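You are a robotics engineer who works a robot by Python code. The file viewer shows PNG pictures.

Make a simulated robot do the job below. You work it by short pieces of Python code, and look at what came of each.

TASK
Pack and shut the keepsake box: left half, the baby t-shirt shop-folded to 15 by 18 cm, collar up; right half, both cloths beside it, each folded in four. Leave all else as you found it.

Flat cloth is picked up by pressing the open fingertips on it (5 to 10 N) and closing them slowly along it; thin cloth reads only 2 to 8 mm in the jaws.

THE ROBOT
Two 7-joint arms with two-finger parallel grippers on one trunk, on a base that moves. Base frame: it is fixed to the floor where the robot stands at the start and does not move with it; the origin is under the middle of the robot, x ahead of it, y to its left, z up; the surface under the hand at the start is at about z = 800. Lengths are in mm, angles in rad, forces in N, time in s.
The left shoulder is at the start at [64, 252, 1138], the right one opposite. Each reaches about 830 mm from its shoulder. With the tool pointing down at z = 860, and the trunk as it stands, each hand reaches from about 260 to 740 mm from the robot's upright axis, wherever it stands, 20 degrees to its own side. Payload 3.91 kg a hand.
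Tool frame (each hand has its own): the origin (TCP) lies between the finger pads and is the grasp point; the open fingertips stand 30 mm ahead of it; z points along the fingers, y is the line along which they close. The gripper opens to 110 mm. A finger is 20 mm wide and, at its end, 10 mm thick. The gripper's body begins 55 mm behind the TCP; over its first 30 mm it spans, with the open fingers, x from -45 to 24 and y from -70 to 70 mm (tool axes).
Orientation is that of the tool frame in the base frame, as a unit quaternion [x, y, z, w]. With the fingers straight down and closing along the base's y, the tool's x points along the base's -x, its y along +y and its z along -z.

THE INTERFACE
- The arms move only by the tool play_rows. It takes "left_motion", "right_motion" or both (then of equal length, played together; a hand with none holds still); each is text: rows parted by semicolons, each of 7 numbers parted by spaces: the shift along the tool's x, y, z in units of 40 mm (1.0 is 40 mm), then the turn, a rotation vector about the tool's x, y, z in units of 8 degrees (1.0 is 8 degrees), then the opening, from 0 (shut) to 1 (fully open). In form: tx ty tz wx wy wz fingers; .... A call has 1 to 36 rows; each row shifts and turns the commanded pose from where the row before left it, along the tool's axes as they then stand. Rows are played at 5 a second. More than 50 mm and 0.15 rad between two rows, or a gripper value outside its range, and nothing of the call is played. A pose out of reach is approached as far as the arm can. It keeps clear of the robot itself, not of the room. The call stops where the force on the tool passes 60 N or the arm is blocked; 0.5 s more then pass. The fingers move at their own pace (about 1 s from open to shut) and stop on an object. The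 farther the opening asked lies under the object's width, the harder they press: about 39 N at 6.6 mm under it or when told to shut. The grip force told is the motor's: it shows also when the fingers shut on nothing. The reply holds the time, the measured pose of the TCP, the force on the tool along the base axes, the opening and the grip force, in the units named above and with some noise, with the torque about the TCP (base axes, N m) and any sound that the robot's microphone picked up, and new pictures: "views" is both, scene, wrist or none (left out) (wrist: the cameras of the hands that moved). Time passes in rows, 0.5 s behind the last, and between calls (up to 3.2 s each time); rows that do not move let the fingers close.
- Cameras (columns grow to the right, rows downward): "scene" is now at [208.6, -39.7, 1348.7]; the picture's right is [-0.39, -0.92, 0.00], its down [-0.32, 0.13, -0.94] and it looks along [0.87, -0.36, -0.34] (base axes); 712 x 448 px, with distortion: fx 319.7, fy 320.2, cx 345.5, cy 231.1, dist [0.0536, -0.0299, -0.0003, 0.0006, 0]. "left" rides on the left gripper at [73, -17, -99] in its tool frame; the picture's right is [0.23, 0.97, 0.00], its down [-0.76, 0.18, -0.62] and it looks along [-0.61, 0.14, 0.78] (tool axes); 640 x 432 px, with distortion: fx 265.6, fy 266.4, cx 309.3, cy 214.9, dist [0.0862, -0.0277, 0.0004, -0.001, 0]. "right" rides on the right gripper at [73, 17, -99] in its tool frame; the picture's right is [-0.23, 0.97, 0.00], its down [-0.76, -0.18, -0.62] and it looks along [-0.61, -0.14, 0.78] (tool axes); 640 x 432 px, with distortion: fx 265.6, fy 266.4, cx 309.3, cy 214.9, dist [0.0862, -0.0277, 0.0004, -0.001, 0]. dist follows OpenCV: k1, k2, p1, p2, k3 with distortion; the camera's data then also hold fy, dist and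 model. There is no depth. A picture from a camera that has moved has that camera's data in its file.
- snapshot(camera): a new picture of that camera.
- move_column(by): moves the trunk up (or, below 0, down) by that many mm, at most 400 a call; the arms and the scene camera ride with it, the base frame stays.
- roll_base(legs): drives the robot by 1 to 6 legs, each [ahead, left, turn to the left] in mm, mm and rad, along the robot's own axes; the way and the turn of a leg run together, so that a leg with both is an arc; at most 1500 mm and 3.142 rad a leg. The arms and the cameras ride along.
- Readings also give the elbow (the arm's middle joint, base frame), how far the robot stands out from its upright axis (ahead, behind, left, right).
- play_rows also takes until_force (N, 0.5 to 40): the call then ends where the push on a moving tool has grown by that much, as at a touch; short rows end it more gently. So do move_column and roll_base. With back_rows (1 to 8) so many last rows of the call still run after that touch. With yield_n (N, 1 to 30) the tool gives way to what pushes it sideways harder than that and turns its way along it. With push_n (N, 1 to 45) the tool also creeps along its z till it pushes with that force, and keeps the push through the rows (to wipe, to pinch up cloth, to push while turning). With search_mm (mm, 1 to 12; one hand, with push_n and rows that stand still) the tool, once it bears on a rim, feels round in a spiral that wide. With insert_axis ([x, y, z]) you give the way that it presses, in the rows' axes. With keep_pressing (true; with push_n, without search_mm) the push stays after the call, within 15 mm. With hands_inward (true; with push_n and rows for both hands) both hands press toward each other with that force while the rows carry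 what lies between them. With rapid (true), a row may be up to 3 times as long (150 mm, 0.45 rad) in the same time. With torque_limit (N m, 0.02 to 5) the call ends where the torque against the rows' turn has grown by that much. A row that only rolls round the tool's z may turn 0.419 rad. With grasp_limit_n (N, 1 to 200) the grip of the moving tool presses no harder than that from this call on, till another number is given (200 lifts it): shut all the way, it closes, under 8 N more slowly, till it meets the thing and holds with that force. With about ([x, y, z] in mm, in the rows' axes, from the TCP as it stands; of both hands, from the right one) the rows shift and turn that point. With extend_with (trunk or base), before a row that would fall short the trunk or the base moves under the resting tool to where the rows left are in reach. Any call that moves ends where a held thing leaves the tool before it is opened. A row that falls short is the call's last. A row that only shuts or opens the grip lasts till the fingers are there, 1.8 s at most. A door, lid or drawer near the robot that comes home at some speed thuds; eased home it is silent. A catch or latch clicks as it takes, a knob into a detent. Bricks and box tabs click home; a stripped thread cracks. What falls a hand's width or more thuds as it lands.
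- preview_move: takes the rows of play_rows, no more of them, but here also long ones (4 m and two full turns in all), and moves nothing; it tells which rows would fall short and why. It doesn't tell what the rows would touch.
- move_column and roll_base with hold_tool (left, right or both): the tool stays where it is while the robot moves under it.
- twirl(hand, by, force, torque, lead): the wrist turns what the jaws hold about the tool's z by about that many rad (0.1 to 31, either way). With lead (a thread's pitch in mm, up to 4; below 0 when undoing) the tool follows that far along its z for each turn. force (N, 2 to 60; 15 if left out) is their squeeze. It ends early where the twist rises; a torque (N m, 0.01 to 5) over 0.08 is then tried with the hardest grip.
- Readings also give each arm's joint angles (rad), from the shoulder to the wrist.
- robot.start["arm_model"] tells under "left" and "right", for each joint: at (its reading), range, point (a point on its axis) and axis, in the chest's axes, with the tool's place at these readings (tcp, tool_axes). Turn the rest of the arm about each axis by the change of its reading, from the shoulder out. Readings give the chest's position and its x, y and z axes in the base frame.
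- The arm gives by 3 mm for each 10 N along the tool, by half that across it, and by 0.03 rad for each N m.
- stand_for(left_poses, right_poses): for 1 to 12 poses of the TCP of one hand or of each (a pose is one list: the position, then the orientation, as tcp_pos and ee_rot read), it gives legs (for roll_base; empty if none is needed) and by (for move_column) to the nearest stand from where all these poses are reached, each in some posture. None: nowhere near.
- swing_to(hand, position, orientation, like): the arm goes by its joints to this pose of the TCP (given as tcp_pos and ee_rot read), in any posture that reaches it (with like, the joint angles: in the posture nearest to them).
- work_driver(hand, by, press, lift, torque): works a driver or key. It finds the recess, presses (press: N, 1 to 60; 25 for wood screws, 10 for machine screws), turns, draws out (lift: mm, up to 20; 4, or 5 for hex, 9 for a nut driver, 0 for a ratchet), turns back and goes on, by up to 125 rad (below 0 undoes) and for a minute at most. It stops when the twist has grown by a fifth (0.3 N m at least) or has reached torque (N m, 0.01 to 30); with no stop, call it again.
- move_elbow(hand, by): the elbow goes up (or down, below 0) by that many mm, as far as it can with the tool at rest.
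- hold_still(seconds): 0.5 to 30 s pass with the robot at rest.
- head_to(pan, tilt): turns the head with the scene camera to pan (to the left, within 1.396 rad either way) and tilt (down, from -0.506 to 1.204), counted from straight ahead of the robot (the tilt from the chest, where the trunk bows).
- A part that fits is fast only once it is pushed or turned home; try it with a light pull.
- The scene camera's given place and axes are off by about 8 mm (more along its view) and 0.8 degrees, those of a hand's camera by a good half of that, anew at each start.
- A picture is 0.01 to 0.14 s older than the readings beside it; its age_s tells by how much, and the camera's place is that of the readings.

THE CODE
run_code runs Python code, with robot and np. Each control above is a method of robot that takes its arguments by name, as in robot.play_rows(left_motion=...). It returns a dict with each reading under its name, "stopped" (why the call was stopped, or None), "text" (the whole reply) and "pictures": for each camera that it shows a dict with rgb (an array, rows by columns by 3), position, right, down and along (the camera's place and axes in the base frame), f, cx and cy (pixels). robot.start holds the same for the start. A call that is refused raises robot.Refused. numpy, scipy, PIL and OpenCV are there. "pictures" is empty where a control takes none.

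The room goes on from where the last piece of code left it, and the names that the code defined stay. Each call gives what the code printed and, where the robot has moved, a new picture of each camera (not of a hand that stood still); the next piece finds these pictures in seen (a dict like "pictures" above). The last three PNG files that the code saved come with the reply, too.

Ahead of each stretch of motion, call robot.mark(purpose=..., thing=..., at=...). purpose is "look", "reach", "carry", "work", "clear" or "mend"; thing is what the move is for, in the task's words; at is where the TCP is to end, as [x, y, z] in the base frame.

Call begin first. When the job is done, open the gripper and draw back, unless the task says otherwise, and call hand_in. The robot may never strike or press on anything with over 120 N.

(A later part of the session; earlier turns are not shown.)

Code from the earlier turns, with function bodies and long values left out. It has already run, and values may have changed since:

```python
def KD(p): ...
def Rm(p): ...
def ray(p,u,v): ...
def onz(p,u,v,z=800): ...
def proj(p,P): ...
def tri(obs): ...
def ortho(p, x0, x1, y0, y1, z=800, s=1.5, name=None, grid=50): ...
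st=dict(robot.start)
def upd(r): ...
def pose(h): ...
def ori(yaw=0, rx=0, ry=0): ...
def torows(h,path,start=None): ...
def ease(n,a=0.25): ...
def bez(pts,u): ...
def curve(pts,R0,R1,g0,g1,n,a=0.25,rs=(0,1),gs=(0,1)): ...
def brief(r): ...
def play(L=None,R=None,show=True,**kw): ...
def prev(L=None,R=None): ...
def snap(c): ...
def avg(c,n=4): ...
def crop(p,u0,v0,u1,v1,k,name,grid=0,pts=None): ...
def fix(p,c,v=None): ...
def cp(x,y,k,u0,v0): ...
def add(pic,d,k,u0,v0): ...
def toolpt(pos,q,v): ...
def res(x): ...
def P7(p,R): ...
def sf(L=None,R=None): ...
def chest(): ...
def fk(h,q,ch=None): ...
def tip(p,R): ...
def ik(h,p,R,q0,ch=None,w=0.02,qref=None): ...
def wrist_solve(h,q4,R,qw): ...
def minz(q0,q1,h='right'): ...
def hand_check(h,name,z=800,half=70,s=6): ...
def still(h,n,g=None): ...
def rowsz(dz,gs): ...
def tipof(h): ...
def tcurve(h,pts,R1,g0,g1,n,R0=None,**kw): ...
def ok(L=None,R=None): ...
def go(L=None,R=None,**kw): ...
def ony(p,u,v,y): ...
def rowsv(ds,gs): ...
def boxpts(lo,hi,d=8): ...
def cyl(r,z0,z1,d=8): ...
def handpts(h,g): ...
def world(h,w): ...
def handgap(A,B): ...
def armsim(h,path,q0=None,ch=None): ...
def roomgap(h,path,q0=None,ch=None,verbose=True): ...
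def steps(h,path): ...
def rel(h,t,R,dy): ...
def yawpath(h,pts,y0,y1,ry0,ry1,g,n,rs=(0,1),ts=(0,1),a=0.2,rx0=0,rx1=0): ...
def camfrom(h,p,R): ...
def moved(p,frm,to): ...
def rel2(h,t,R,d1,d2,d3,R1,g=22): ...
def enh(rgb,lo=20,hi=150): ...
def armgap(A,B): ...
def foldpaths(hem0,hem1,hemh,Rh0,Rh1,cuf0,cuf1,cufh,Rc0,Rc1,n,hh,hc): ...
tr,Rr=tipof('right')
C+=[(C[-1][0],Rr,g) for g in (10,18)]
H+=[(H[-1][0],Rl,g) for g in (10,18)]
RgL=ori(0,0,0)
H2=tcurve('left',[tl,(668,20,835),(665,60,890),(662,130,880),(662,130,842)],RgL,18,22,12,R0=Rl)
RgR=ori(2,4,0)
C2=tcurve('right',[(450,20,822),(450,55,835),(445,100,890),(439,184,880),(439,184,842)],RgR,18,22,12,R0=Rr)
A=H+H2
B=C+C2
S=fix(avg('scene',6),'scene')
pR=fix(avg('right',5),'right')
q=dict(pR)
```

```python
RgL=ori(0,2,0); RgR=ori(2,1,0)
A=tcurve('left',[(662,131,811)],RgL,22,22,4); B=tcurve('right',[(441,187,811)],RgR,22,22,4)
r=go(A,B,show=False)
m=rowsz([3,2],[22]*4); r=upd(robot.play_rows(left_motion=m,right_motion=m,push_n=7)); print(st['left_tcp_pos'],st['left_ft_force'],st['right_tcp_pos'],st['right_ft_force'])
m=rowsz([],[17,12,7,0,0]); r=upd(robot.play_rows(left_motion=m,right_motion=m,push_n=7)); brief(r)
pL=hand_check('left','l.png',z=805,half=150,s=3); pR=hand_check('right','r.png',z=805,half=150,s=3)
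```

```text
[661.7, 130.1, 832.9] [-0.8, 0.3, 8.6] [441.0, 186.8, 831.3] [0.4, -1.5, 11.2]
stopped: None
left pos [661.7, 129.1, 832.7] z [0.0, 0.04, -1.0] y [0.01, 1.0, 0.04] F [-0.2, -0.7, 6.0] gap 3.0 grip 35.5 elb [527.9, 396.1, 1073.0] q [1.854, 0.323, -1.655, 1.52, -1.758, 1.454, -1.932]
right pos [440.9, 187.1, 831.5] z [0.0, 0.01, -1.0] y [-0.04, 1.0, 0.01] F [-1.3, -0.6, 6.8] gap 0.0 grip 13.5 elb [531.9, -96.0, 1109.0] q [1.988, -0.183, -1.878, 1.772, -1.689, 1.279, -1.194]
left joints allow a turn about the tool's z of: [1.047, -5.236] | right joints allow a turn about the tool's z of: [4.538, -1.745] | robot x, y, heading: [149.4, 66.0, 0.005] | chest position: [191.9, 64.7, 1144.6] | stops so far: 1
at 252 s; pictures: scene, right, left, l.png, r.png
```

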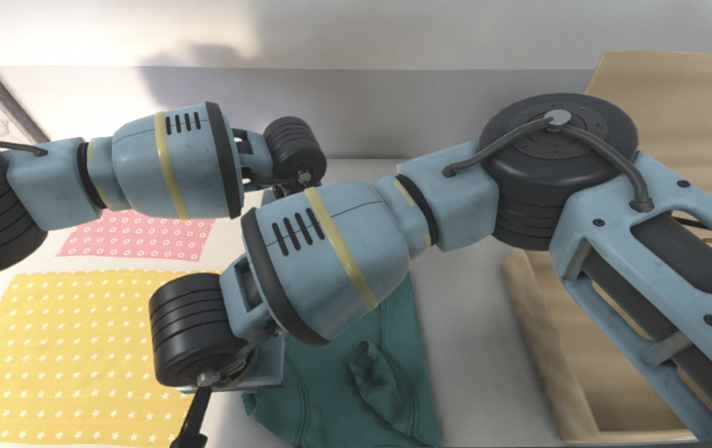

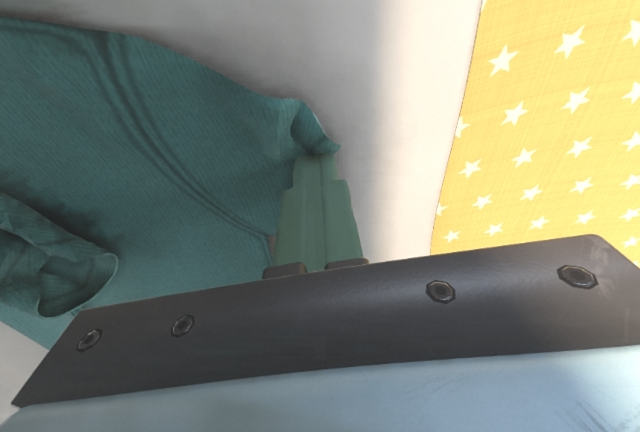

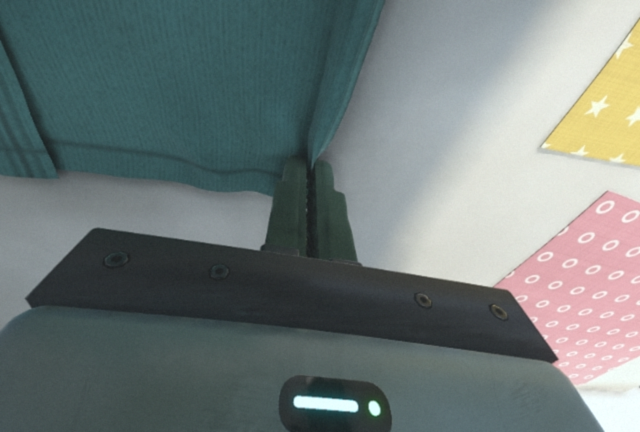

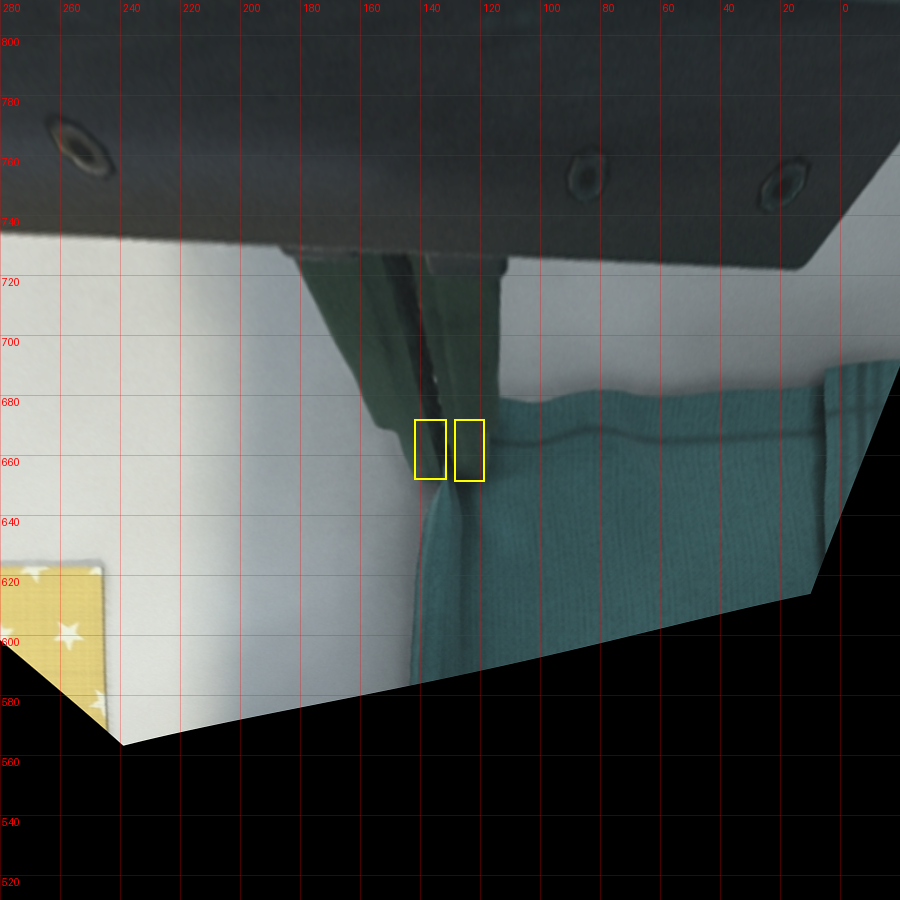

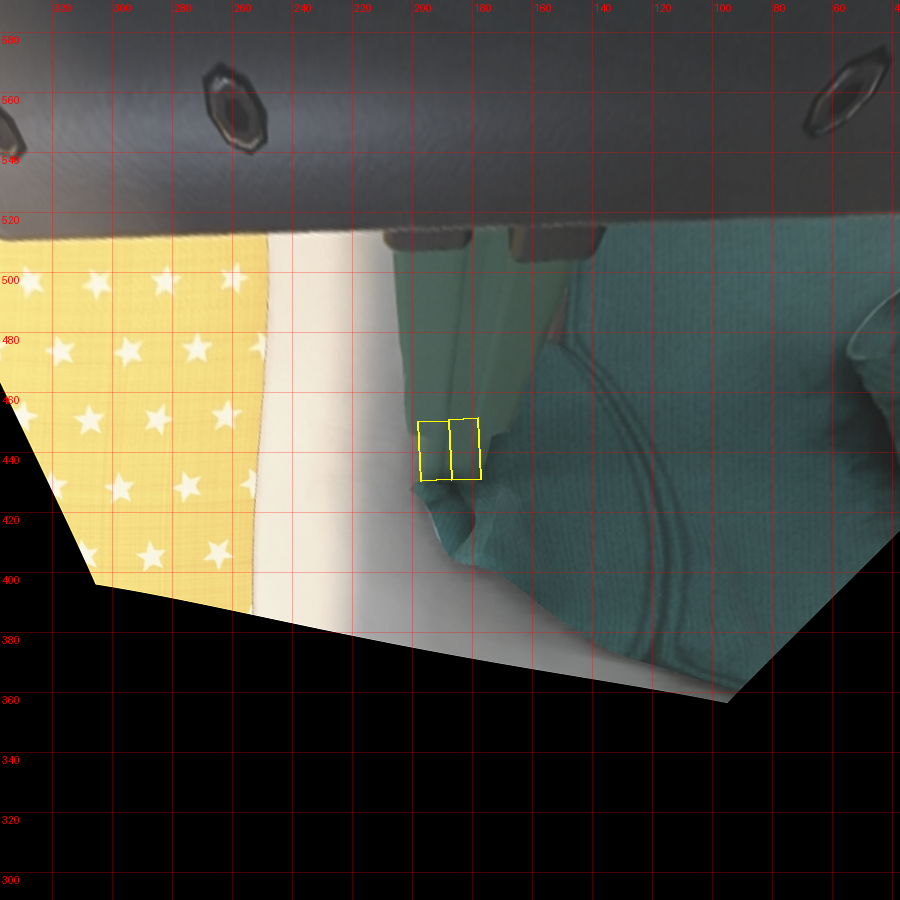

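```python
tr,Rr=tipof('right')
robot.mark(purpose='mend',thing='baby t-shirt (left cuff)',at=tip((441,187,830),Rr).tolist())
B=tcurve('right',[(441,187,832)],Rr,0,28,5,gs=(0.3,1))+[(tip((441,187,832),Rr),Rr,28)]
r=go(None,B)
pR=hand_check('right','r.png',z=803,half=80,s=5)
S=fix(avg('scene',3),'scene')
```

```text
stopped: None
left pos [661.8, 129.1, 832.7] z [0.0, 0.03, -1.0] y [0.0, 1.0, 0.03] F [-0.7, -0.8, 6.2] gap 3.0 grip 35.4 elb [527.9, 396.1, 1073.0] q [1.854, 0.323, -1.655, 1.522, -1.758, 1.454, -1.932]
right pos [440.8, 185.9, 858.9] z [0.0, 0.01, -1.0] y [-0.04, 1.0, 0.01] F [-0.1, 0.3, -0.2] gap 27.8 grip 0.0 elb [534.0, -100.1, 1125.1] q [2.032, -0.169, -1.826, 1.805, -1.648, 1.316, -1.187]
right joints allow a turn about the tool's z of: [4.189, -1.745] | robot x, y, heading: [149.4, 66.0, 0.005] | chest position: [192.2, 64.8, 1144.6] | stops so far: 1
at 253 s; pictures: scene, right, r.png
```

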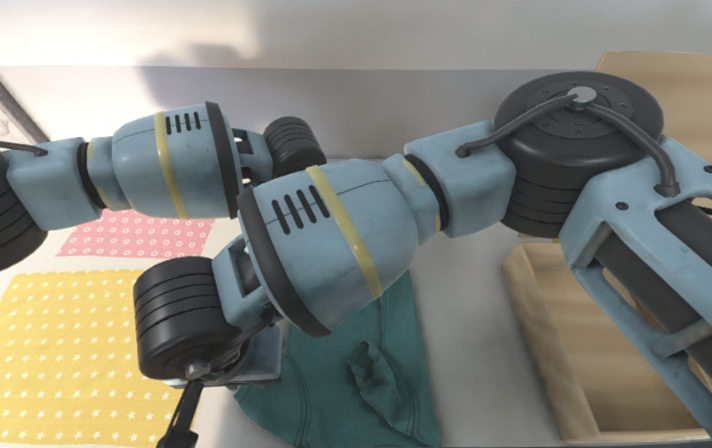

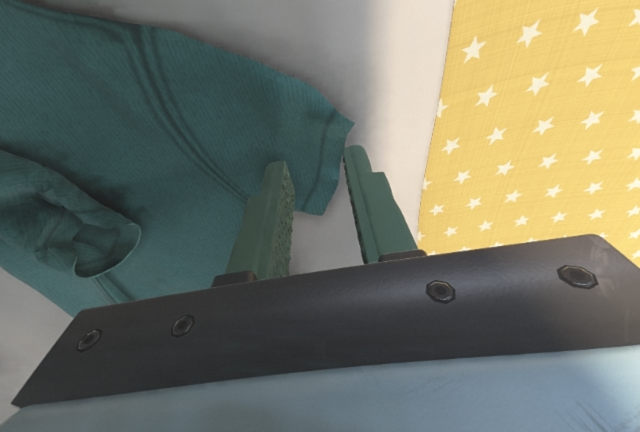

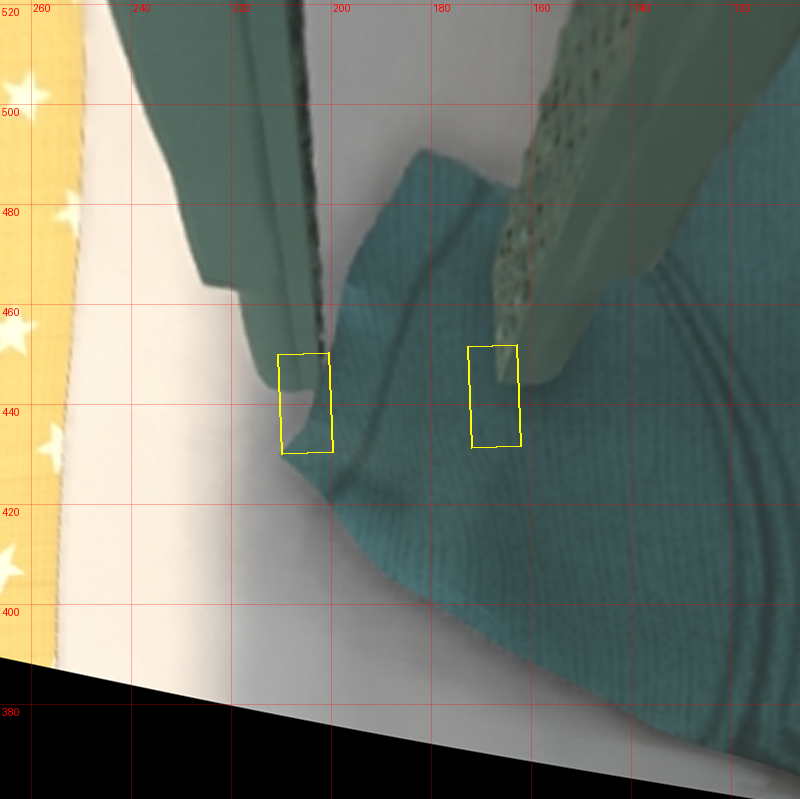

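```python
RgR=ori(0,0,0)
B=tcurve('right',[(444,178,811)],RgR,28,31,3)
r=go(None,B,show=False)
r=upd(robot.play_rows(right_motion=rowsz([3,2],[31]*4),push_n=7)); print(st['right_tcp_pos'],st['right_ft_force'])
r=upd(robot.play_rows(right_motion=rowsz([],[26,21,16,11,7,0,0]),push_n=7)); brief(r)
pR=hand_check('right','r.png',z=805,half=150,s=3); S=fix(avg('scene',3),'scene')
print([onz(S,u,v,810).round().tolist() for u,v in [(440,444),(434,400),(426,350),(419,320),(412,285)]])
q=dict(S); q['rgb']=enh(S['rgb'],20,170); crop(q,220,260,480,448,4,'s.png',grid=20)
```

```text
[444.4, 178.1, 831.2] [0.0, -1.3, 7.7]
stopped: None
left pos [661.7, 129.1, 832.7] z [0.0, 0.04, -1.0] y [0.01, 1.0, 0.04] F [-0.4, -0.6, 6.3] gap 3.0 grip 35.8 elb [527.9, 396.1, 1073.0] q [1.854, 0.323, -1.655, 1.52, -1.758, 1.454, -1.932]
right pos [444.1, 179.1, 831.4] z [-0.0, 0.0, -1.0] y [-0.0, 1.0, 0.0] F [0.6, 0.1, 7.4] gap 3.2 grip 36.7 elb [534.0, -103.0, 1109.0] q [1.988, -0.162, -1.878, 1.785, -1.689, 1.29, -1.166]
right joints allow a turn about the tool's z of: [4.363, -1.745] | robot x, y, heading: [149.4, 66.0, 0.005] | chest position: [191.9, 64.7, 1144.6] | stops so far: 1
[[372.0, -60.0, 810.0], [420.0, -61.0, 810.0], [485.0, -61.0, 810.0], [530.0, -58.0, 810.0], [589.0, -55.0, 810.0]]
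at 258 s; pictures: scene, right, r.png, s.png
```

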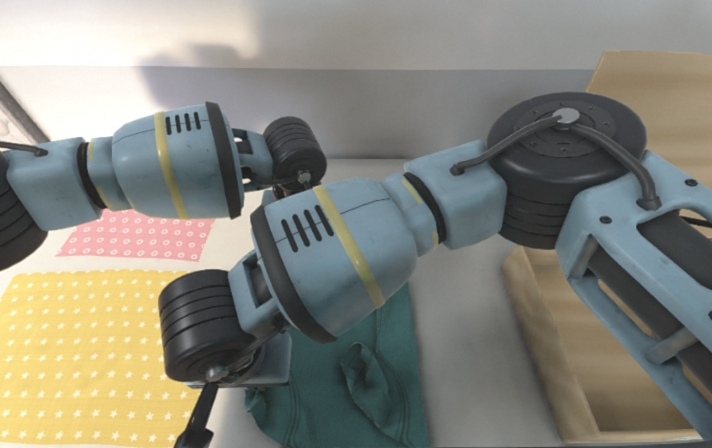

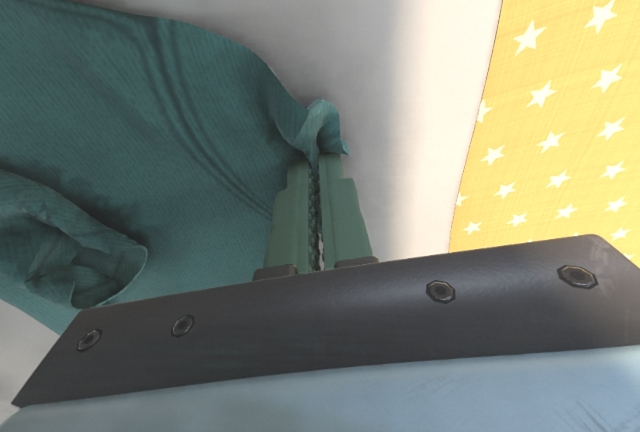

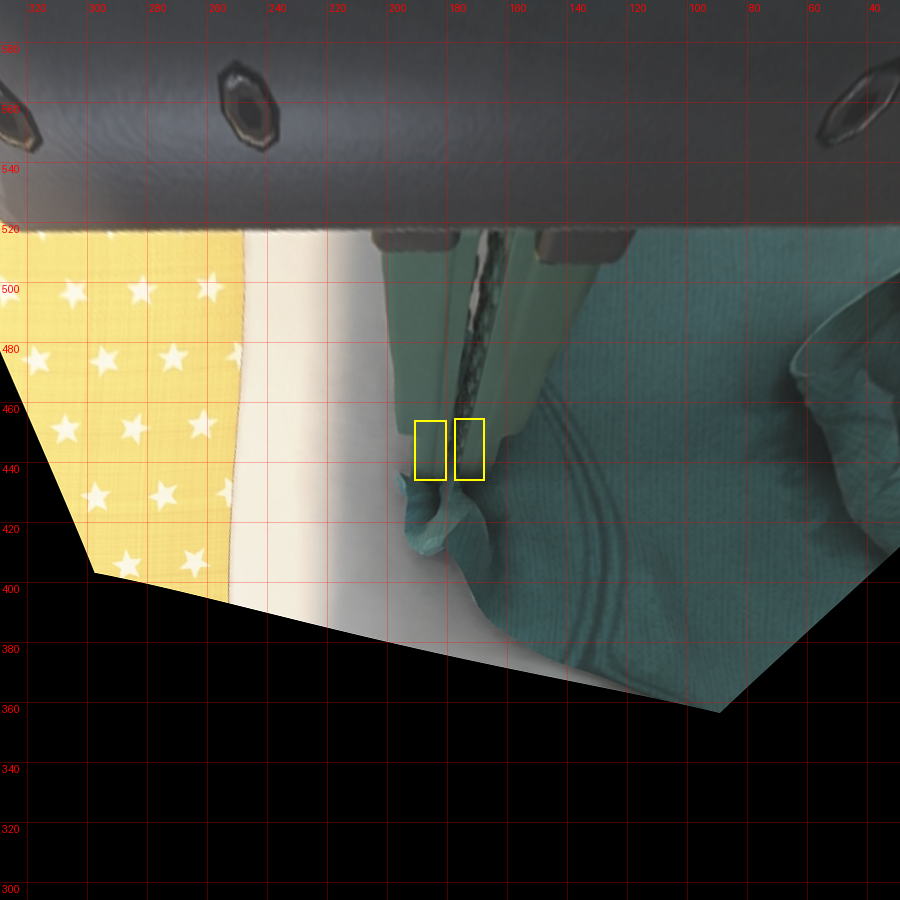

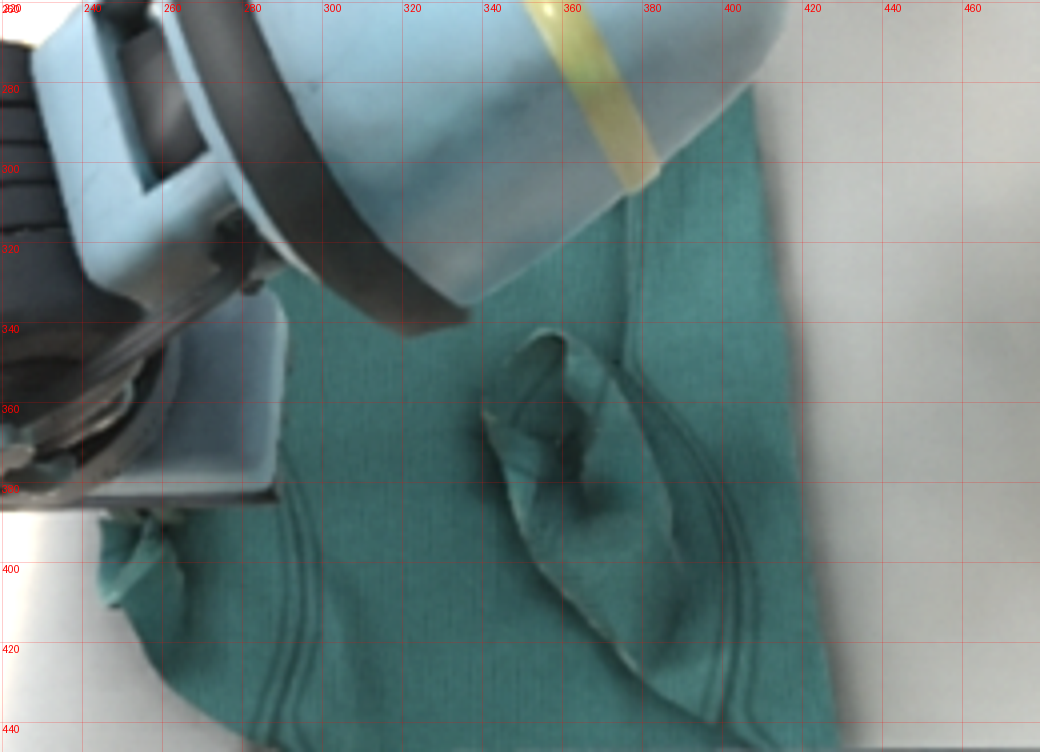

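```python
print([onz(S,u,v,810).round().tolist() for u,v in [(430,444),(423,400),(418,350),(412,320),(407,285)]])
pL=fix(avg('left',3),'left'); print([onz(pL,u,v,808).round().tolist() for u,v in [(57,175),(30,100),(3,30)]])
tl,Rl=tipof('left'); tr,Rr=tipof('right'); print(tl,tr)
H,C=foldpaths(tl,(664,44,820),36,Rl,ori(0,16,-3),tr,(444,34,836),68,Rr,ori(0,22,0),12,'left','right')
print(steps('left',H),steps('right',C),handgap(H,C),armgap(H,C),ok(H,C)); roomgap('left',H); roomgap('right',C)
```

```text
[[372.0, -47.0, 810.0], [420.0, -46.0, 810.0], [485.0, -49.0, 810.0], [529.0, -47.0, 810.0], [589.0, -47.0, 810.0]]
[[685.0, 8.0, 808.0], [648.0, 10.0, 808.0], [623.0, 10.0, 808.0]]
[661.82 130.18 802.72] [444.1  179.16 801.4 ]
(np.float64(11.7), 0.025) (np.float64(20.8), 0.039) [62. 61. 61. 60. 60. 60. 59. 59. 59. 58. 58. 58.] [56, 58, 61, 65, 68, 67, 68, 70, 72, 74, 76, 77] True
left hand-lid 143 hand-box 167 arm-lid 153 arm-box 207 lowest 806 ikerr 0.0 q end [ 1.91 -0.08 -1.73  1.18 -1.77  1.64 -1.86] elbow [ 535.  263. 1089.]
right hand-lid 209 hand-box 150 arm-lid 93 arm-box 139 lowest 808 ikerr 0.0 q end [ 1.97  0.58 -1.88  2.4  -2.    1.02 -1.23] elbow [ 505. -344. 1106.]
at 258 s; pictures: scene
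```

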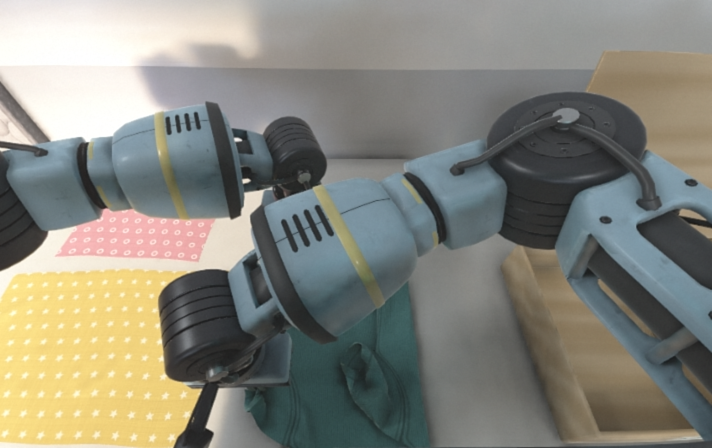

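```python
H,C=foldpaths(tl,(664,50,820),35,Rl,ori(0,16,-3),tr,(444,36,835),66,Rr,ori(0,22,0),12,'left','right')
robot.mark(purpose='work',thing='baby t-shirt (left side fold)',at=C[-1][0].tolist())
r=go(H,C)
pL=fix(avg('left',3),'left'); pR=fix(avg('right',3),'right'); S=fix(avg('scene',3),'scene')
q=dict(pR); q['rgb']=enh(pR['rgb'],10,170); ortho(q,350,560,-100,160,z=810,s=4,name='r.png',grid=20)
q=dict(pL); q['rgb']=enh(pL['rgb'],10,170); ortho(q,560,720,-100,160,z=808,s=4,name='l.png',grid=20)
ortho(S,340,760,-120,200,z=810,s=2.5,name='o.png')
```

```text
stopped: None
left pos [662.7, 42.7, 845.2] z [0.04, 0.28, -0.96] y [-0.02, 0.96, 0.28] F [0.2, 1.5, 0.3] gap 3.0 grip 35.3 elb [536.0, 268.1, 1087.0] q [1.904, -0.063, -1.728, 1.192, -1.766, 1.641, -1.855]
right pos [444.6, 23.3, 860.5] z [-0.0, 0.37, -0.93] y [-0.0, 0.93, 0.37] F [0.2, 0.4, 0.0] gap 3.2 grip 36.4 elb [505.9, -342.1, 1105.1] q [1.963, 0.572, -1.888, 2.398, -2.007, 1.019, -1.227]
left joints allow a turn about the tool's z of: [1.047, -5.061] | right joints allow a turn about the tool's z of: [4.887, -2.793] | robot x, y, heading: [149.4, 66.0, 0.005] | chest position: [192.3, 64.7, 1145.2] | stops so far: 1
at 261 s; pictures: scene, right, left, r.png, l.png, o.png
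```

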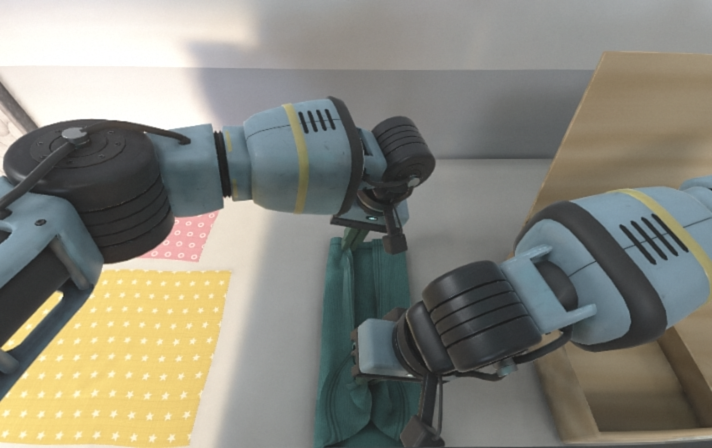

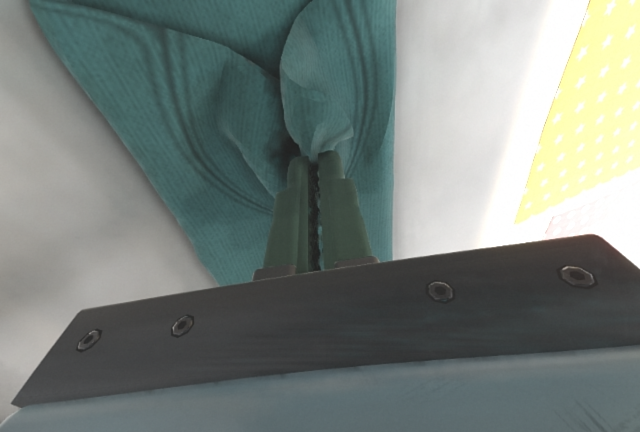

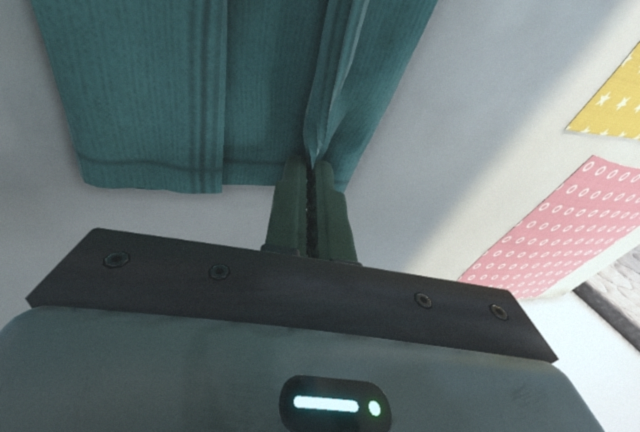

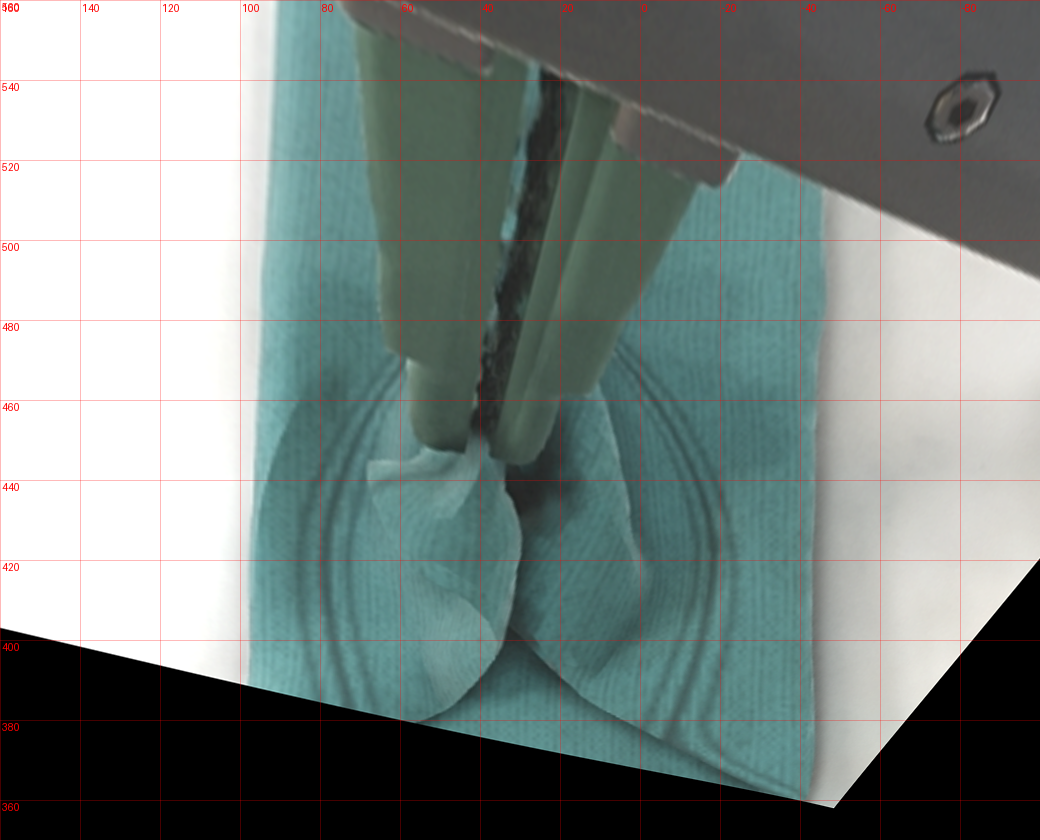

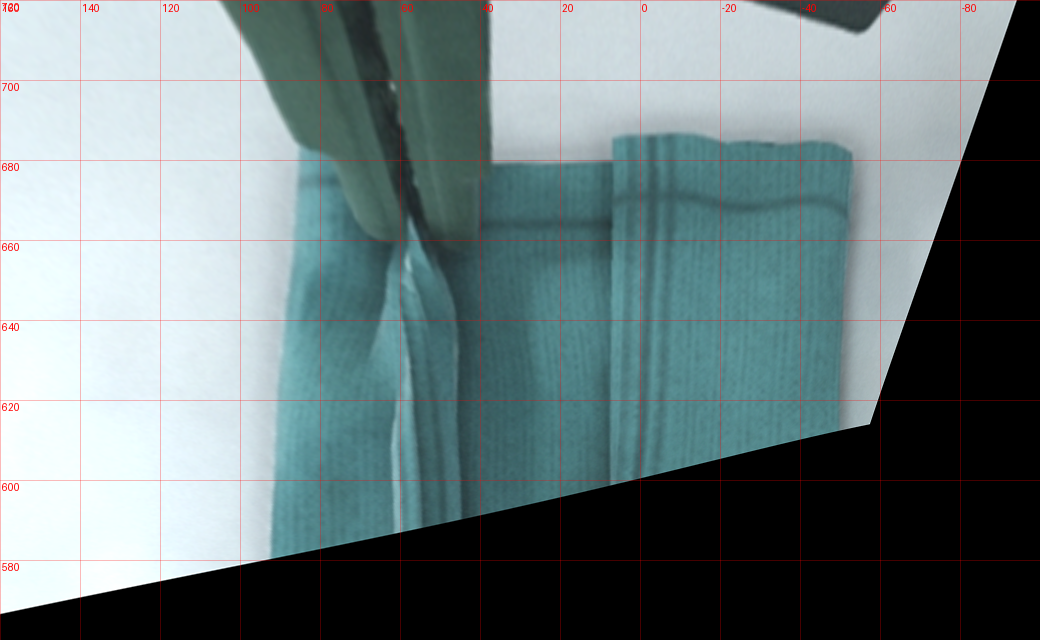

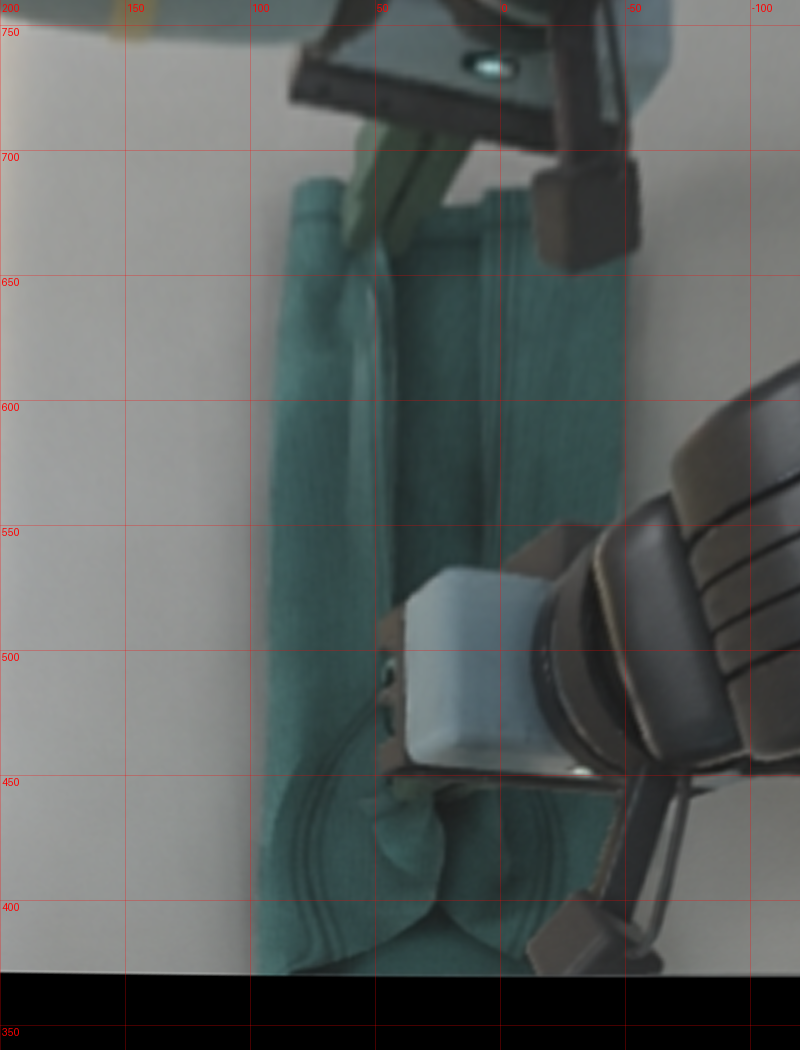

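```python
tl,Rl=tipof('left'); tr,Rr=tipof('right'); print(tl,tr)
H=tcurve('left',[(663,65,819)],Rl,0,0,3); C=tcurve('right',[(444,50,826)],Rr,0,0,3)
H+=[(H[-1][0],Rl,g) for g in (10,18)]; C+=[(C[-1][0],Rr,g) for g in (10,18)]
H2=yawpath('left',((663,65,819),(663,30,832),(660,20,900),(600,170,900),(510,215,890)),0,85,-3,0,24,18,rs=(0.25,1),ts=(0.1,0.7),rx0=16,rx1=-15)
C2=yawpath('right',((444,50,826),(444,10,830),(448,-20,890),(480,-70,890),(500,-85,890)),0,-85,0,0,24,18,rs=(0.3,1),ts=(0.1,0.7),rx0=22,rx1=15)
A=H+H2; B=C+C2
print(steps('left',A),steps('right',B),handgap(A,B),armgap(A,B)); roomgap('right',B); roomgap('left',A); print(ok(A,B))
```

```text
[663.96  51.02 816.4 ] [444.59  34.38 832.62]
(np.float64(19.5), 0.143) (np.float64(10.9), 0.139) [ 58.  58.  58.  58.  58.  57.  56.  54.  48.  39.  35.  32.  41.  64.  84. 100. 119. 118. 123. 135. 148. 156. 160.] [81, 83, 84, 84, 84, 84, 85, 80, 74, 72, 75, 83, 94, 108, 124, 143, 165, 182, 200, 216, 227, 236, 241]
right hand-lid 111 hand-box 101 arm-lid 112 arm-box 133 lowest 818 ikerr 0.0 q end [ 2.1   0.95 -1.77  2.38 -1.61  1.18 -0.23] elbow [ 430. -440. 1144.]
left hand-lid 149 hand-box 176 arm-lid 158 arm-box 214 lowest 813 ikerr 0.0 q end [ 1.78  0.93 -1.4   2.34 -1.66  1.39 -0.28] elbow [ 423.  568. 1084.]
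True
at 261 s; pictures: scene
```

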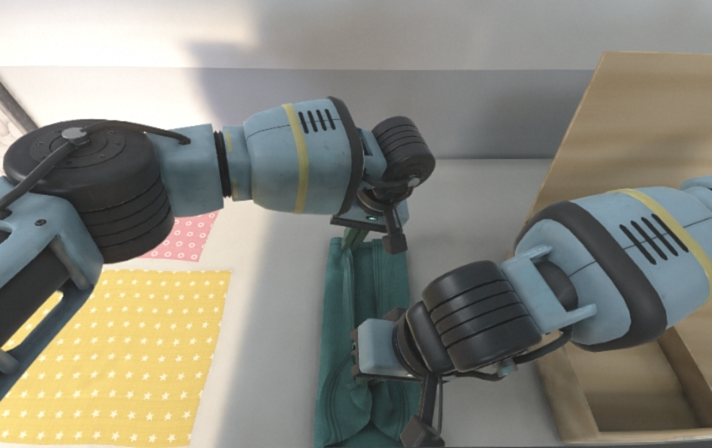

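```python
robot.mark(purpose='work',thing='baby t-shirt (left side fold)',at=C[-1][0].tolist())
r=go(A[:5],B[:5],show=False)
robot.mark(purpose='clear',thing='baby t-shirt',at=B[-1][0].tolist())
r=go(A[5:],B[5:])
S=fix(avg('scene',5),'scene'); q=dict(S); q['rgb']=enh(S['rgb'],15,170); ortho(q,340,760,-120,200,z=810,s=2.5,name='o.png')
```

```text
stopped: None
left pos [510.3, 223.4, 918.4] z [0.0, -0.26, -0.97] y [-1.0, 0.09, -0.02] F [-0.8, -1.4, -0.9] gap 23.8 grip 0.0 elb [423.0, 567.0, 1080.0] q [1.759, 0.929, -1.384, 2.337, -1.669, 1.401, -0.284]
right pos [499.1, -93.2, 918.6] z [-0.0, 0.26, -0.97] y [1.0, 0.08, 0.02] F [0.0, 0.2, 0.2] gap 24.3 grip 0.1 elb [428.9, -439.9, 1142.9] q [2.096, 0.953, -1.765, 2.382, -1.614, 1.187, -0.222]
left joints allow a turn about the tool's z of: [2.618, -3.316] | right joints allow a turn about the tool's z of: [3.142, -2.793] | robot x, y, heading: [149.4, 66.0, 0.005] | chest position: [192.1, 65.1, 1145.2] | stops so far: 1
at 276 s; pictures: scene, right, left, o.png
```

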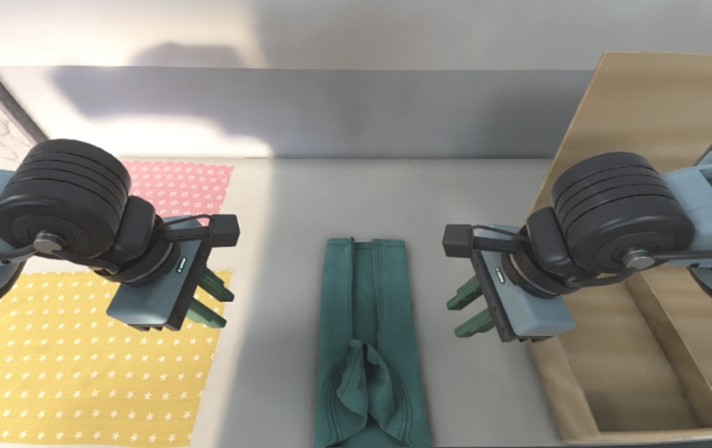

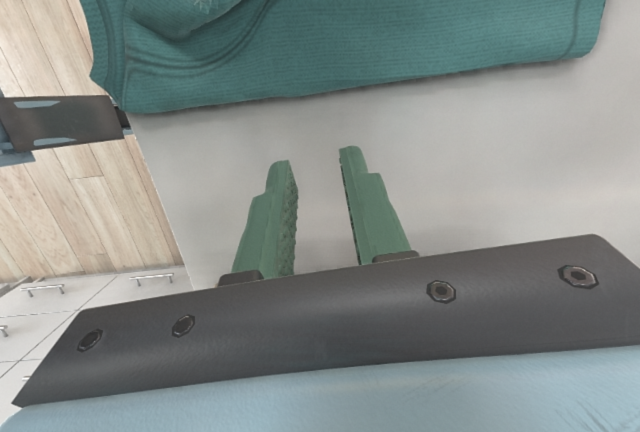

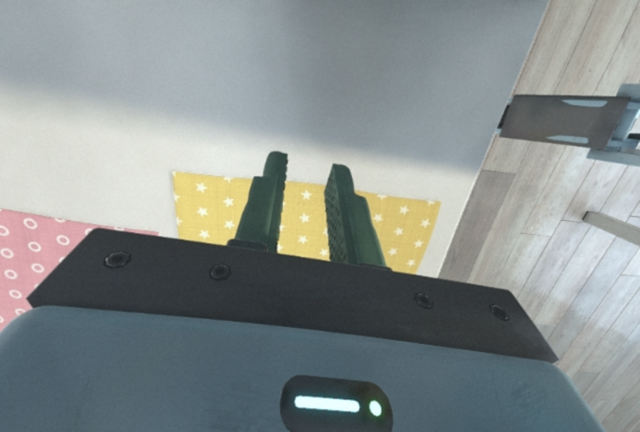

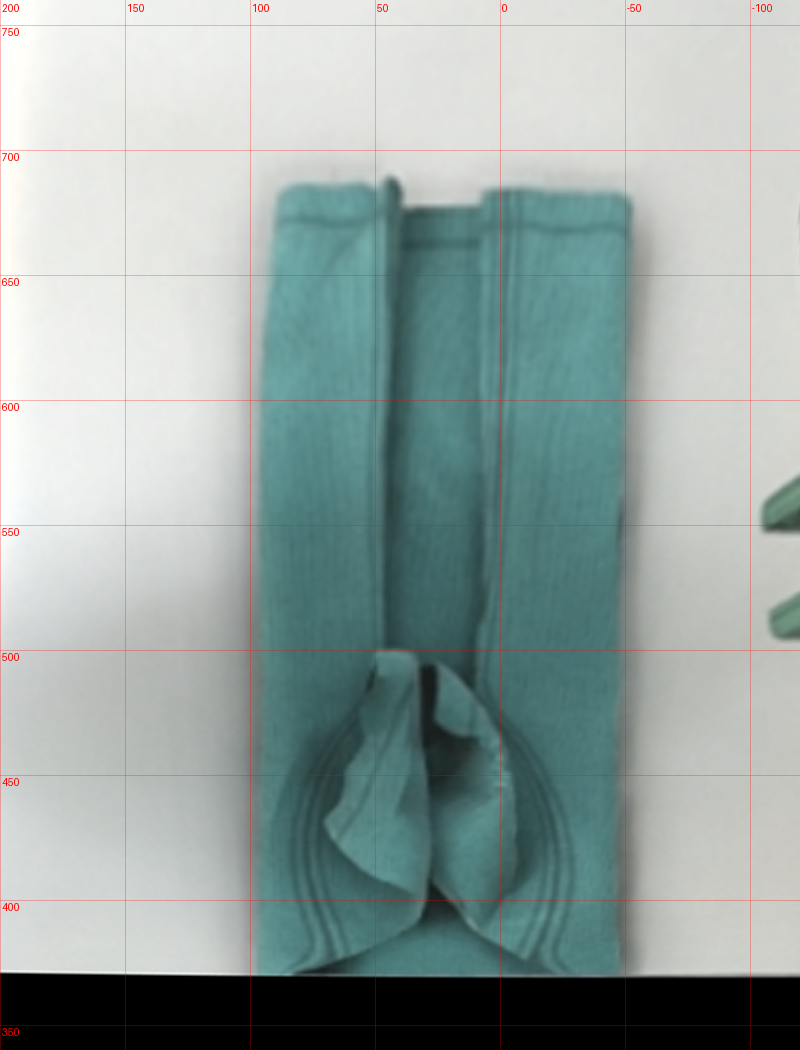

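```python
robot.mark(purpose='reach',thing='baby t-shirt (shoulders)',at=[375,85,832])
r=upd(robot.roll_base(legs=[[-105,-42,0]])); brief(r)
S=fix(avg('scene',5),'scene'); q=dict(S); q['rgb']=enh(S['rgb'],15,170); ortho(q,290,720,-120,200,z=806,s=2.5,name='o.png')
pR=fix(avg('right',3),'right'); pL=fix(avg('left',3),'left')
q=dict(pR); q['rgb']=enh(pR['rgb'],10,190); ortho(q,300,500,-100,120,z=806,s=4,name='r.png',grid=20)
```

```text
stopped: None
left pos [407.4, 180.9, 918.4] z [-0.0, -0.26, -0.97] y [-1.0, 0.09, -0.02] F [-0.4, -1.2, -0.9] gap 23.8 grip 0.0 elb [321.1, 524.9, 1080.0] q [1.759, 0.927, -1.384, 2.335, -1.669, 1.403, -0.286]
right pos [395.5, -134.6, 918.1] z [-0.0, 0.26, -0.97] y [1.0, 0.08, 0.02] F [0.1, 0.0, 0.0] gap 24.3 grip 0.1 elb [325.0, -481.1, 1142.9] q [2.096, 0.951, -1.765, 2.382, -1.616, 1.187, -0.222]
robot x, y, heading: [43.7, 20.2, 0.002] | chest position: [88.7, 23.7, 1145.4] | stops so far: 1
at 277 s; pictures: scene, right, left, o.png, r.png
```

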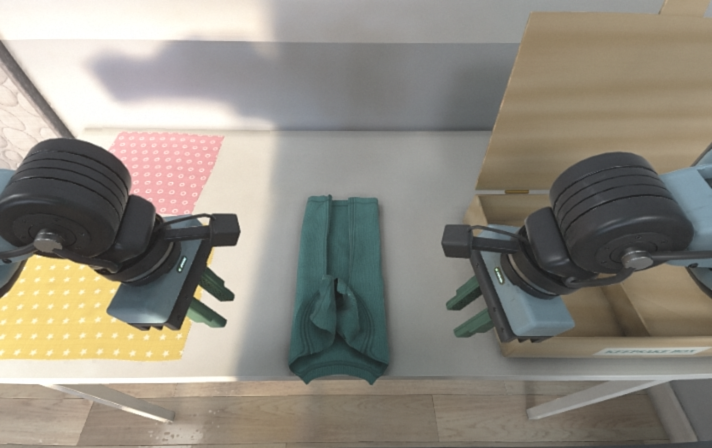

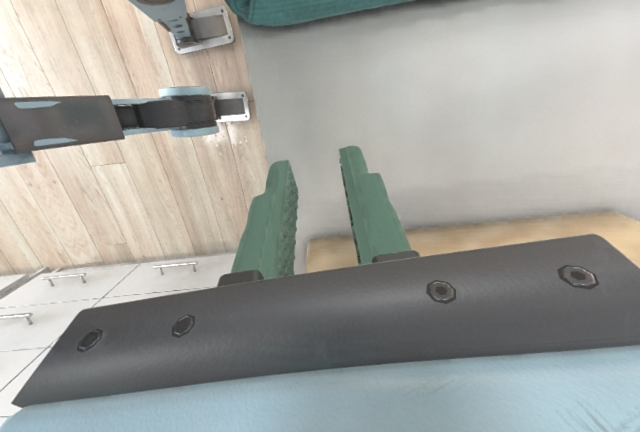

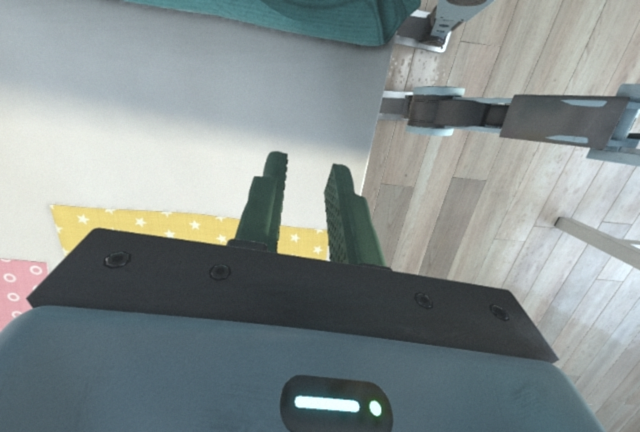

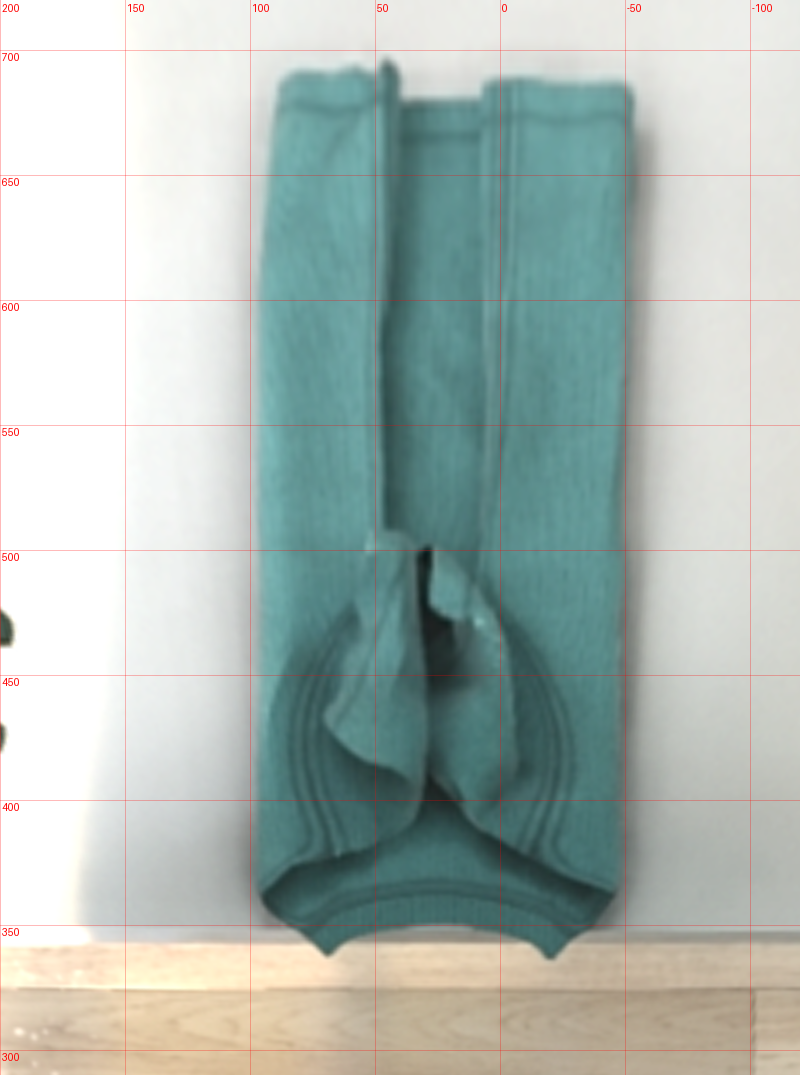

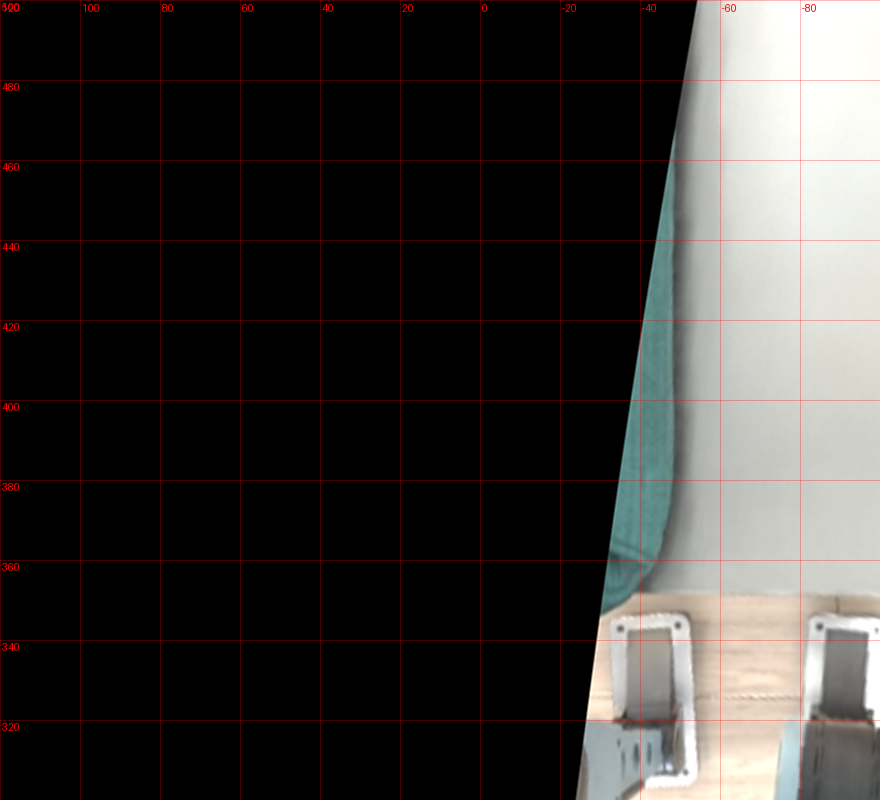

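```python
for a,b in [(-18,18),(-9,26),(-12,26),(-20,20)]:
    Ra,Rb=ori(90,a,0),ori(-90,b,0)
    print(a,b,handgap([(tip((377,82,802),Ra),Ra,26)],[(tip((377,-33,802),Rb),Rb,26)]))
Ra,Rb=ori(90,-20,0),ori(-90,20,0)
A=tcurve('left',[(385,110,890),(378,82,870),(378,82,838)],Ra,24,28,8)
B=tcurve('right',[(385,-65,890),(378,-33,870),(378,-33,838)],Rb,24,28,8)
H,C=foldpaths((378,82,803),(645,80,836),112,Ra,ori(90,-20,22),(378,-33,803),(645,-35,836),112,Rb,ori(-90,20,22),16,'left','right')
print(steps('left',A),steps('right',B),handgap(A+H,B+C),armgap(A+H,B+C)); roomgap('right',B+C); roomgap('left',A+H); print(ok(A+H,B+C))
```

```text
-18 18 [0.]
-9 26 [1.]
-12 26 [3.]
-20 20 [4.]
(np.float64(18.4), 0.02) (np.float64(18.3), 0.018) [145. 120.  88.  58.  30.  10.   3.   4.   4.   4.   4.   4.   4.   4.   4.   4.   4.   4.   4.   4.   4.   4.   4.   4.] [227, 202, 171, 142, 115, 95, 89, 90, 90, 90, 90, 90, 90, 90, 90, 90, 90, 90, 90, 90, 90, 90, 90, 90]
right hand-lid 45 hand-box 89 arm-lid 20 arm-box 104 lowest 809 ikerr 0.0 q end [ 1.87  0.05 -1.59  0.49 -1.14  1.6  -1.09] elbow [ 436. -214. 1080.]
left hand-lid 243 hand-box 266 arm-lid 323 arm-box 353 lowest 809 ikerr 0.0 q end [ 1.82  0.01 -1.35  0.44 -1.39  1.66 -1.09] elbow [ 432.  252. 1070.]
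True
at 277 s; pictures: scene
```

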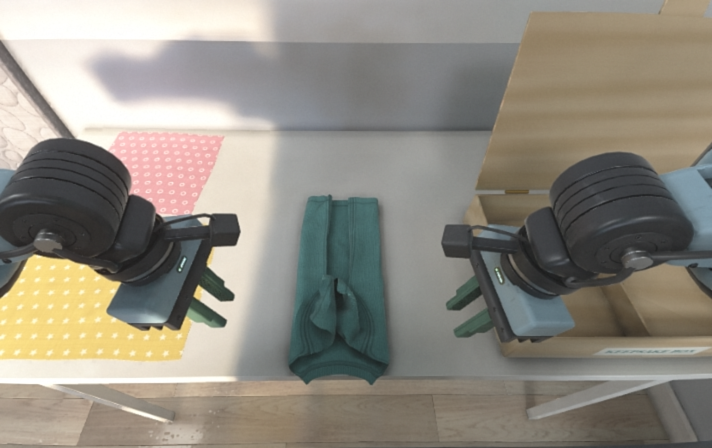

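```python
for h,(u,v) in [('left',(239,228)),('right',(443,238))]:
    p,R=pose(h); c=p+R.apply([73,-17 if h=='left' else 17,-99]); print(h,c.round(),[onz(S,u,v,z).round().tolist() for z in (c[2],c[2]+15,c[2]+30)])
    W=world(h,(p,R,24)); print('model y extent',W[:,1].min().round(),W[:,1].max().round())
crop(S,170,190,540,360,3,'s.png',grid=20)
Ra,Rb=ori(90,-25,0),ori(-90,15,0)
print(handgap([(tip((377,80,802),Ra),Ra,26)],[(tip((377,-35,802),Rb),Rb,26)]))
```

```text
left [ 417.  134. 1033.] [[434.0, 123.0, 1033.0], [422.0, 117.0, 1048.0], [411.0, 111.0, 1063.0]]
model y extent 102.0 290.0
right [ 407.  -88. 1033.] [[422.0, -79.0, 1033.0], [411.0, -73.0, 1048.0], [400.0, -67.0, 1063.0]]
model y extent -244.0 -56.0
[6.]
at 277 s; pictures: s.png
```

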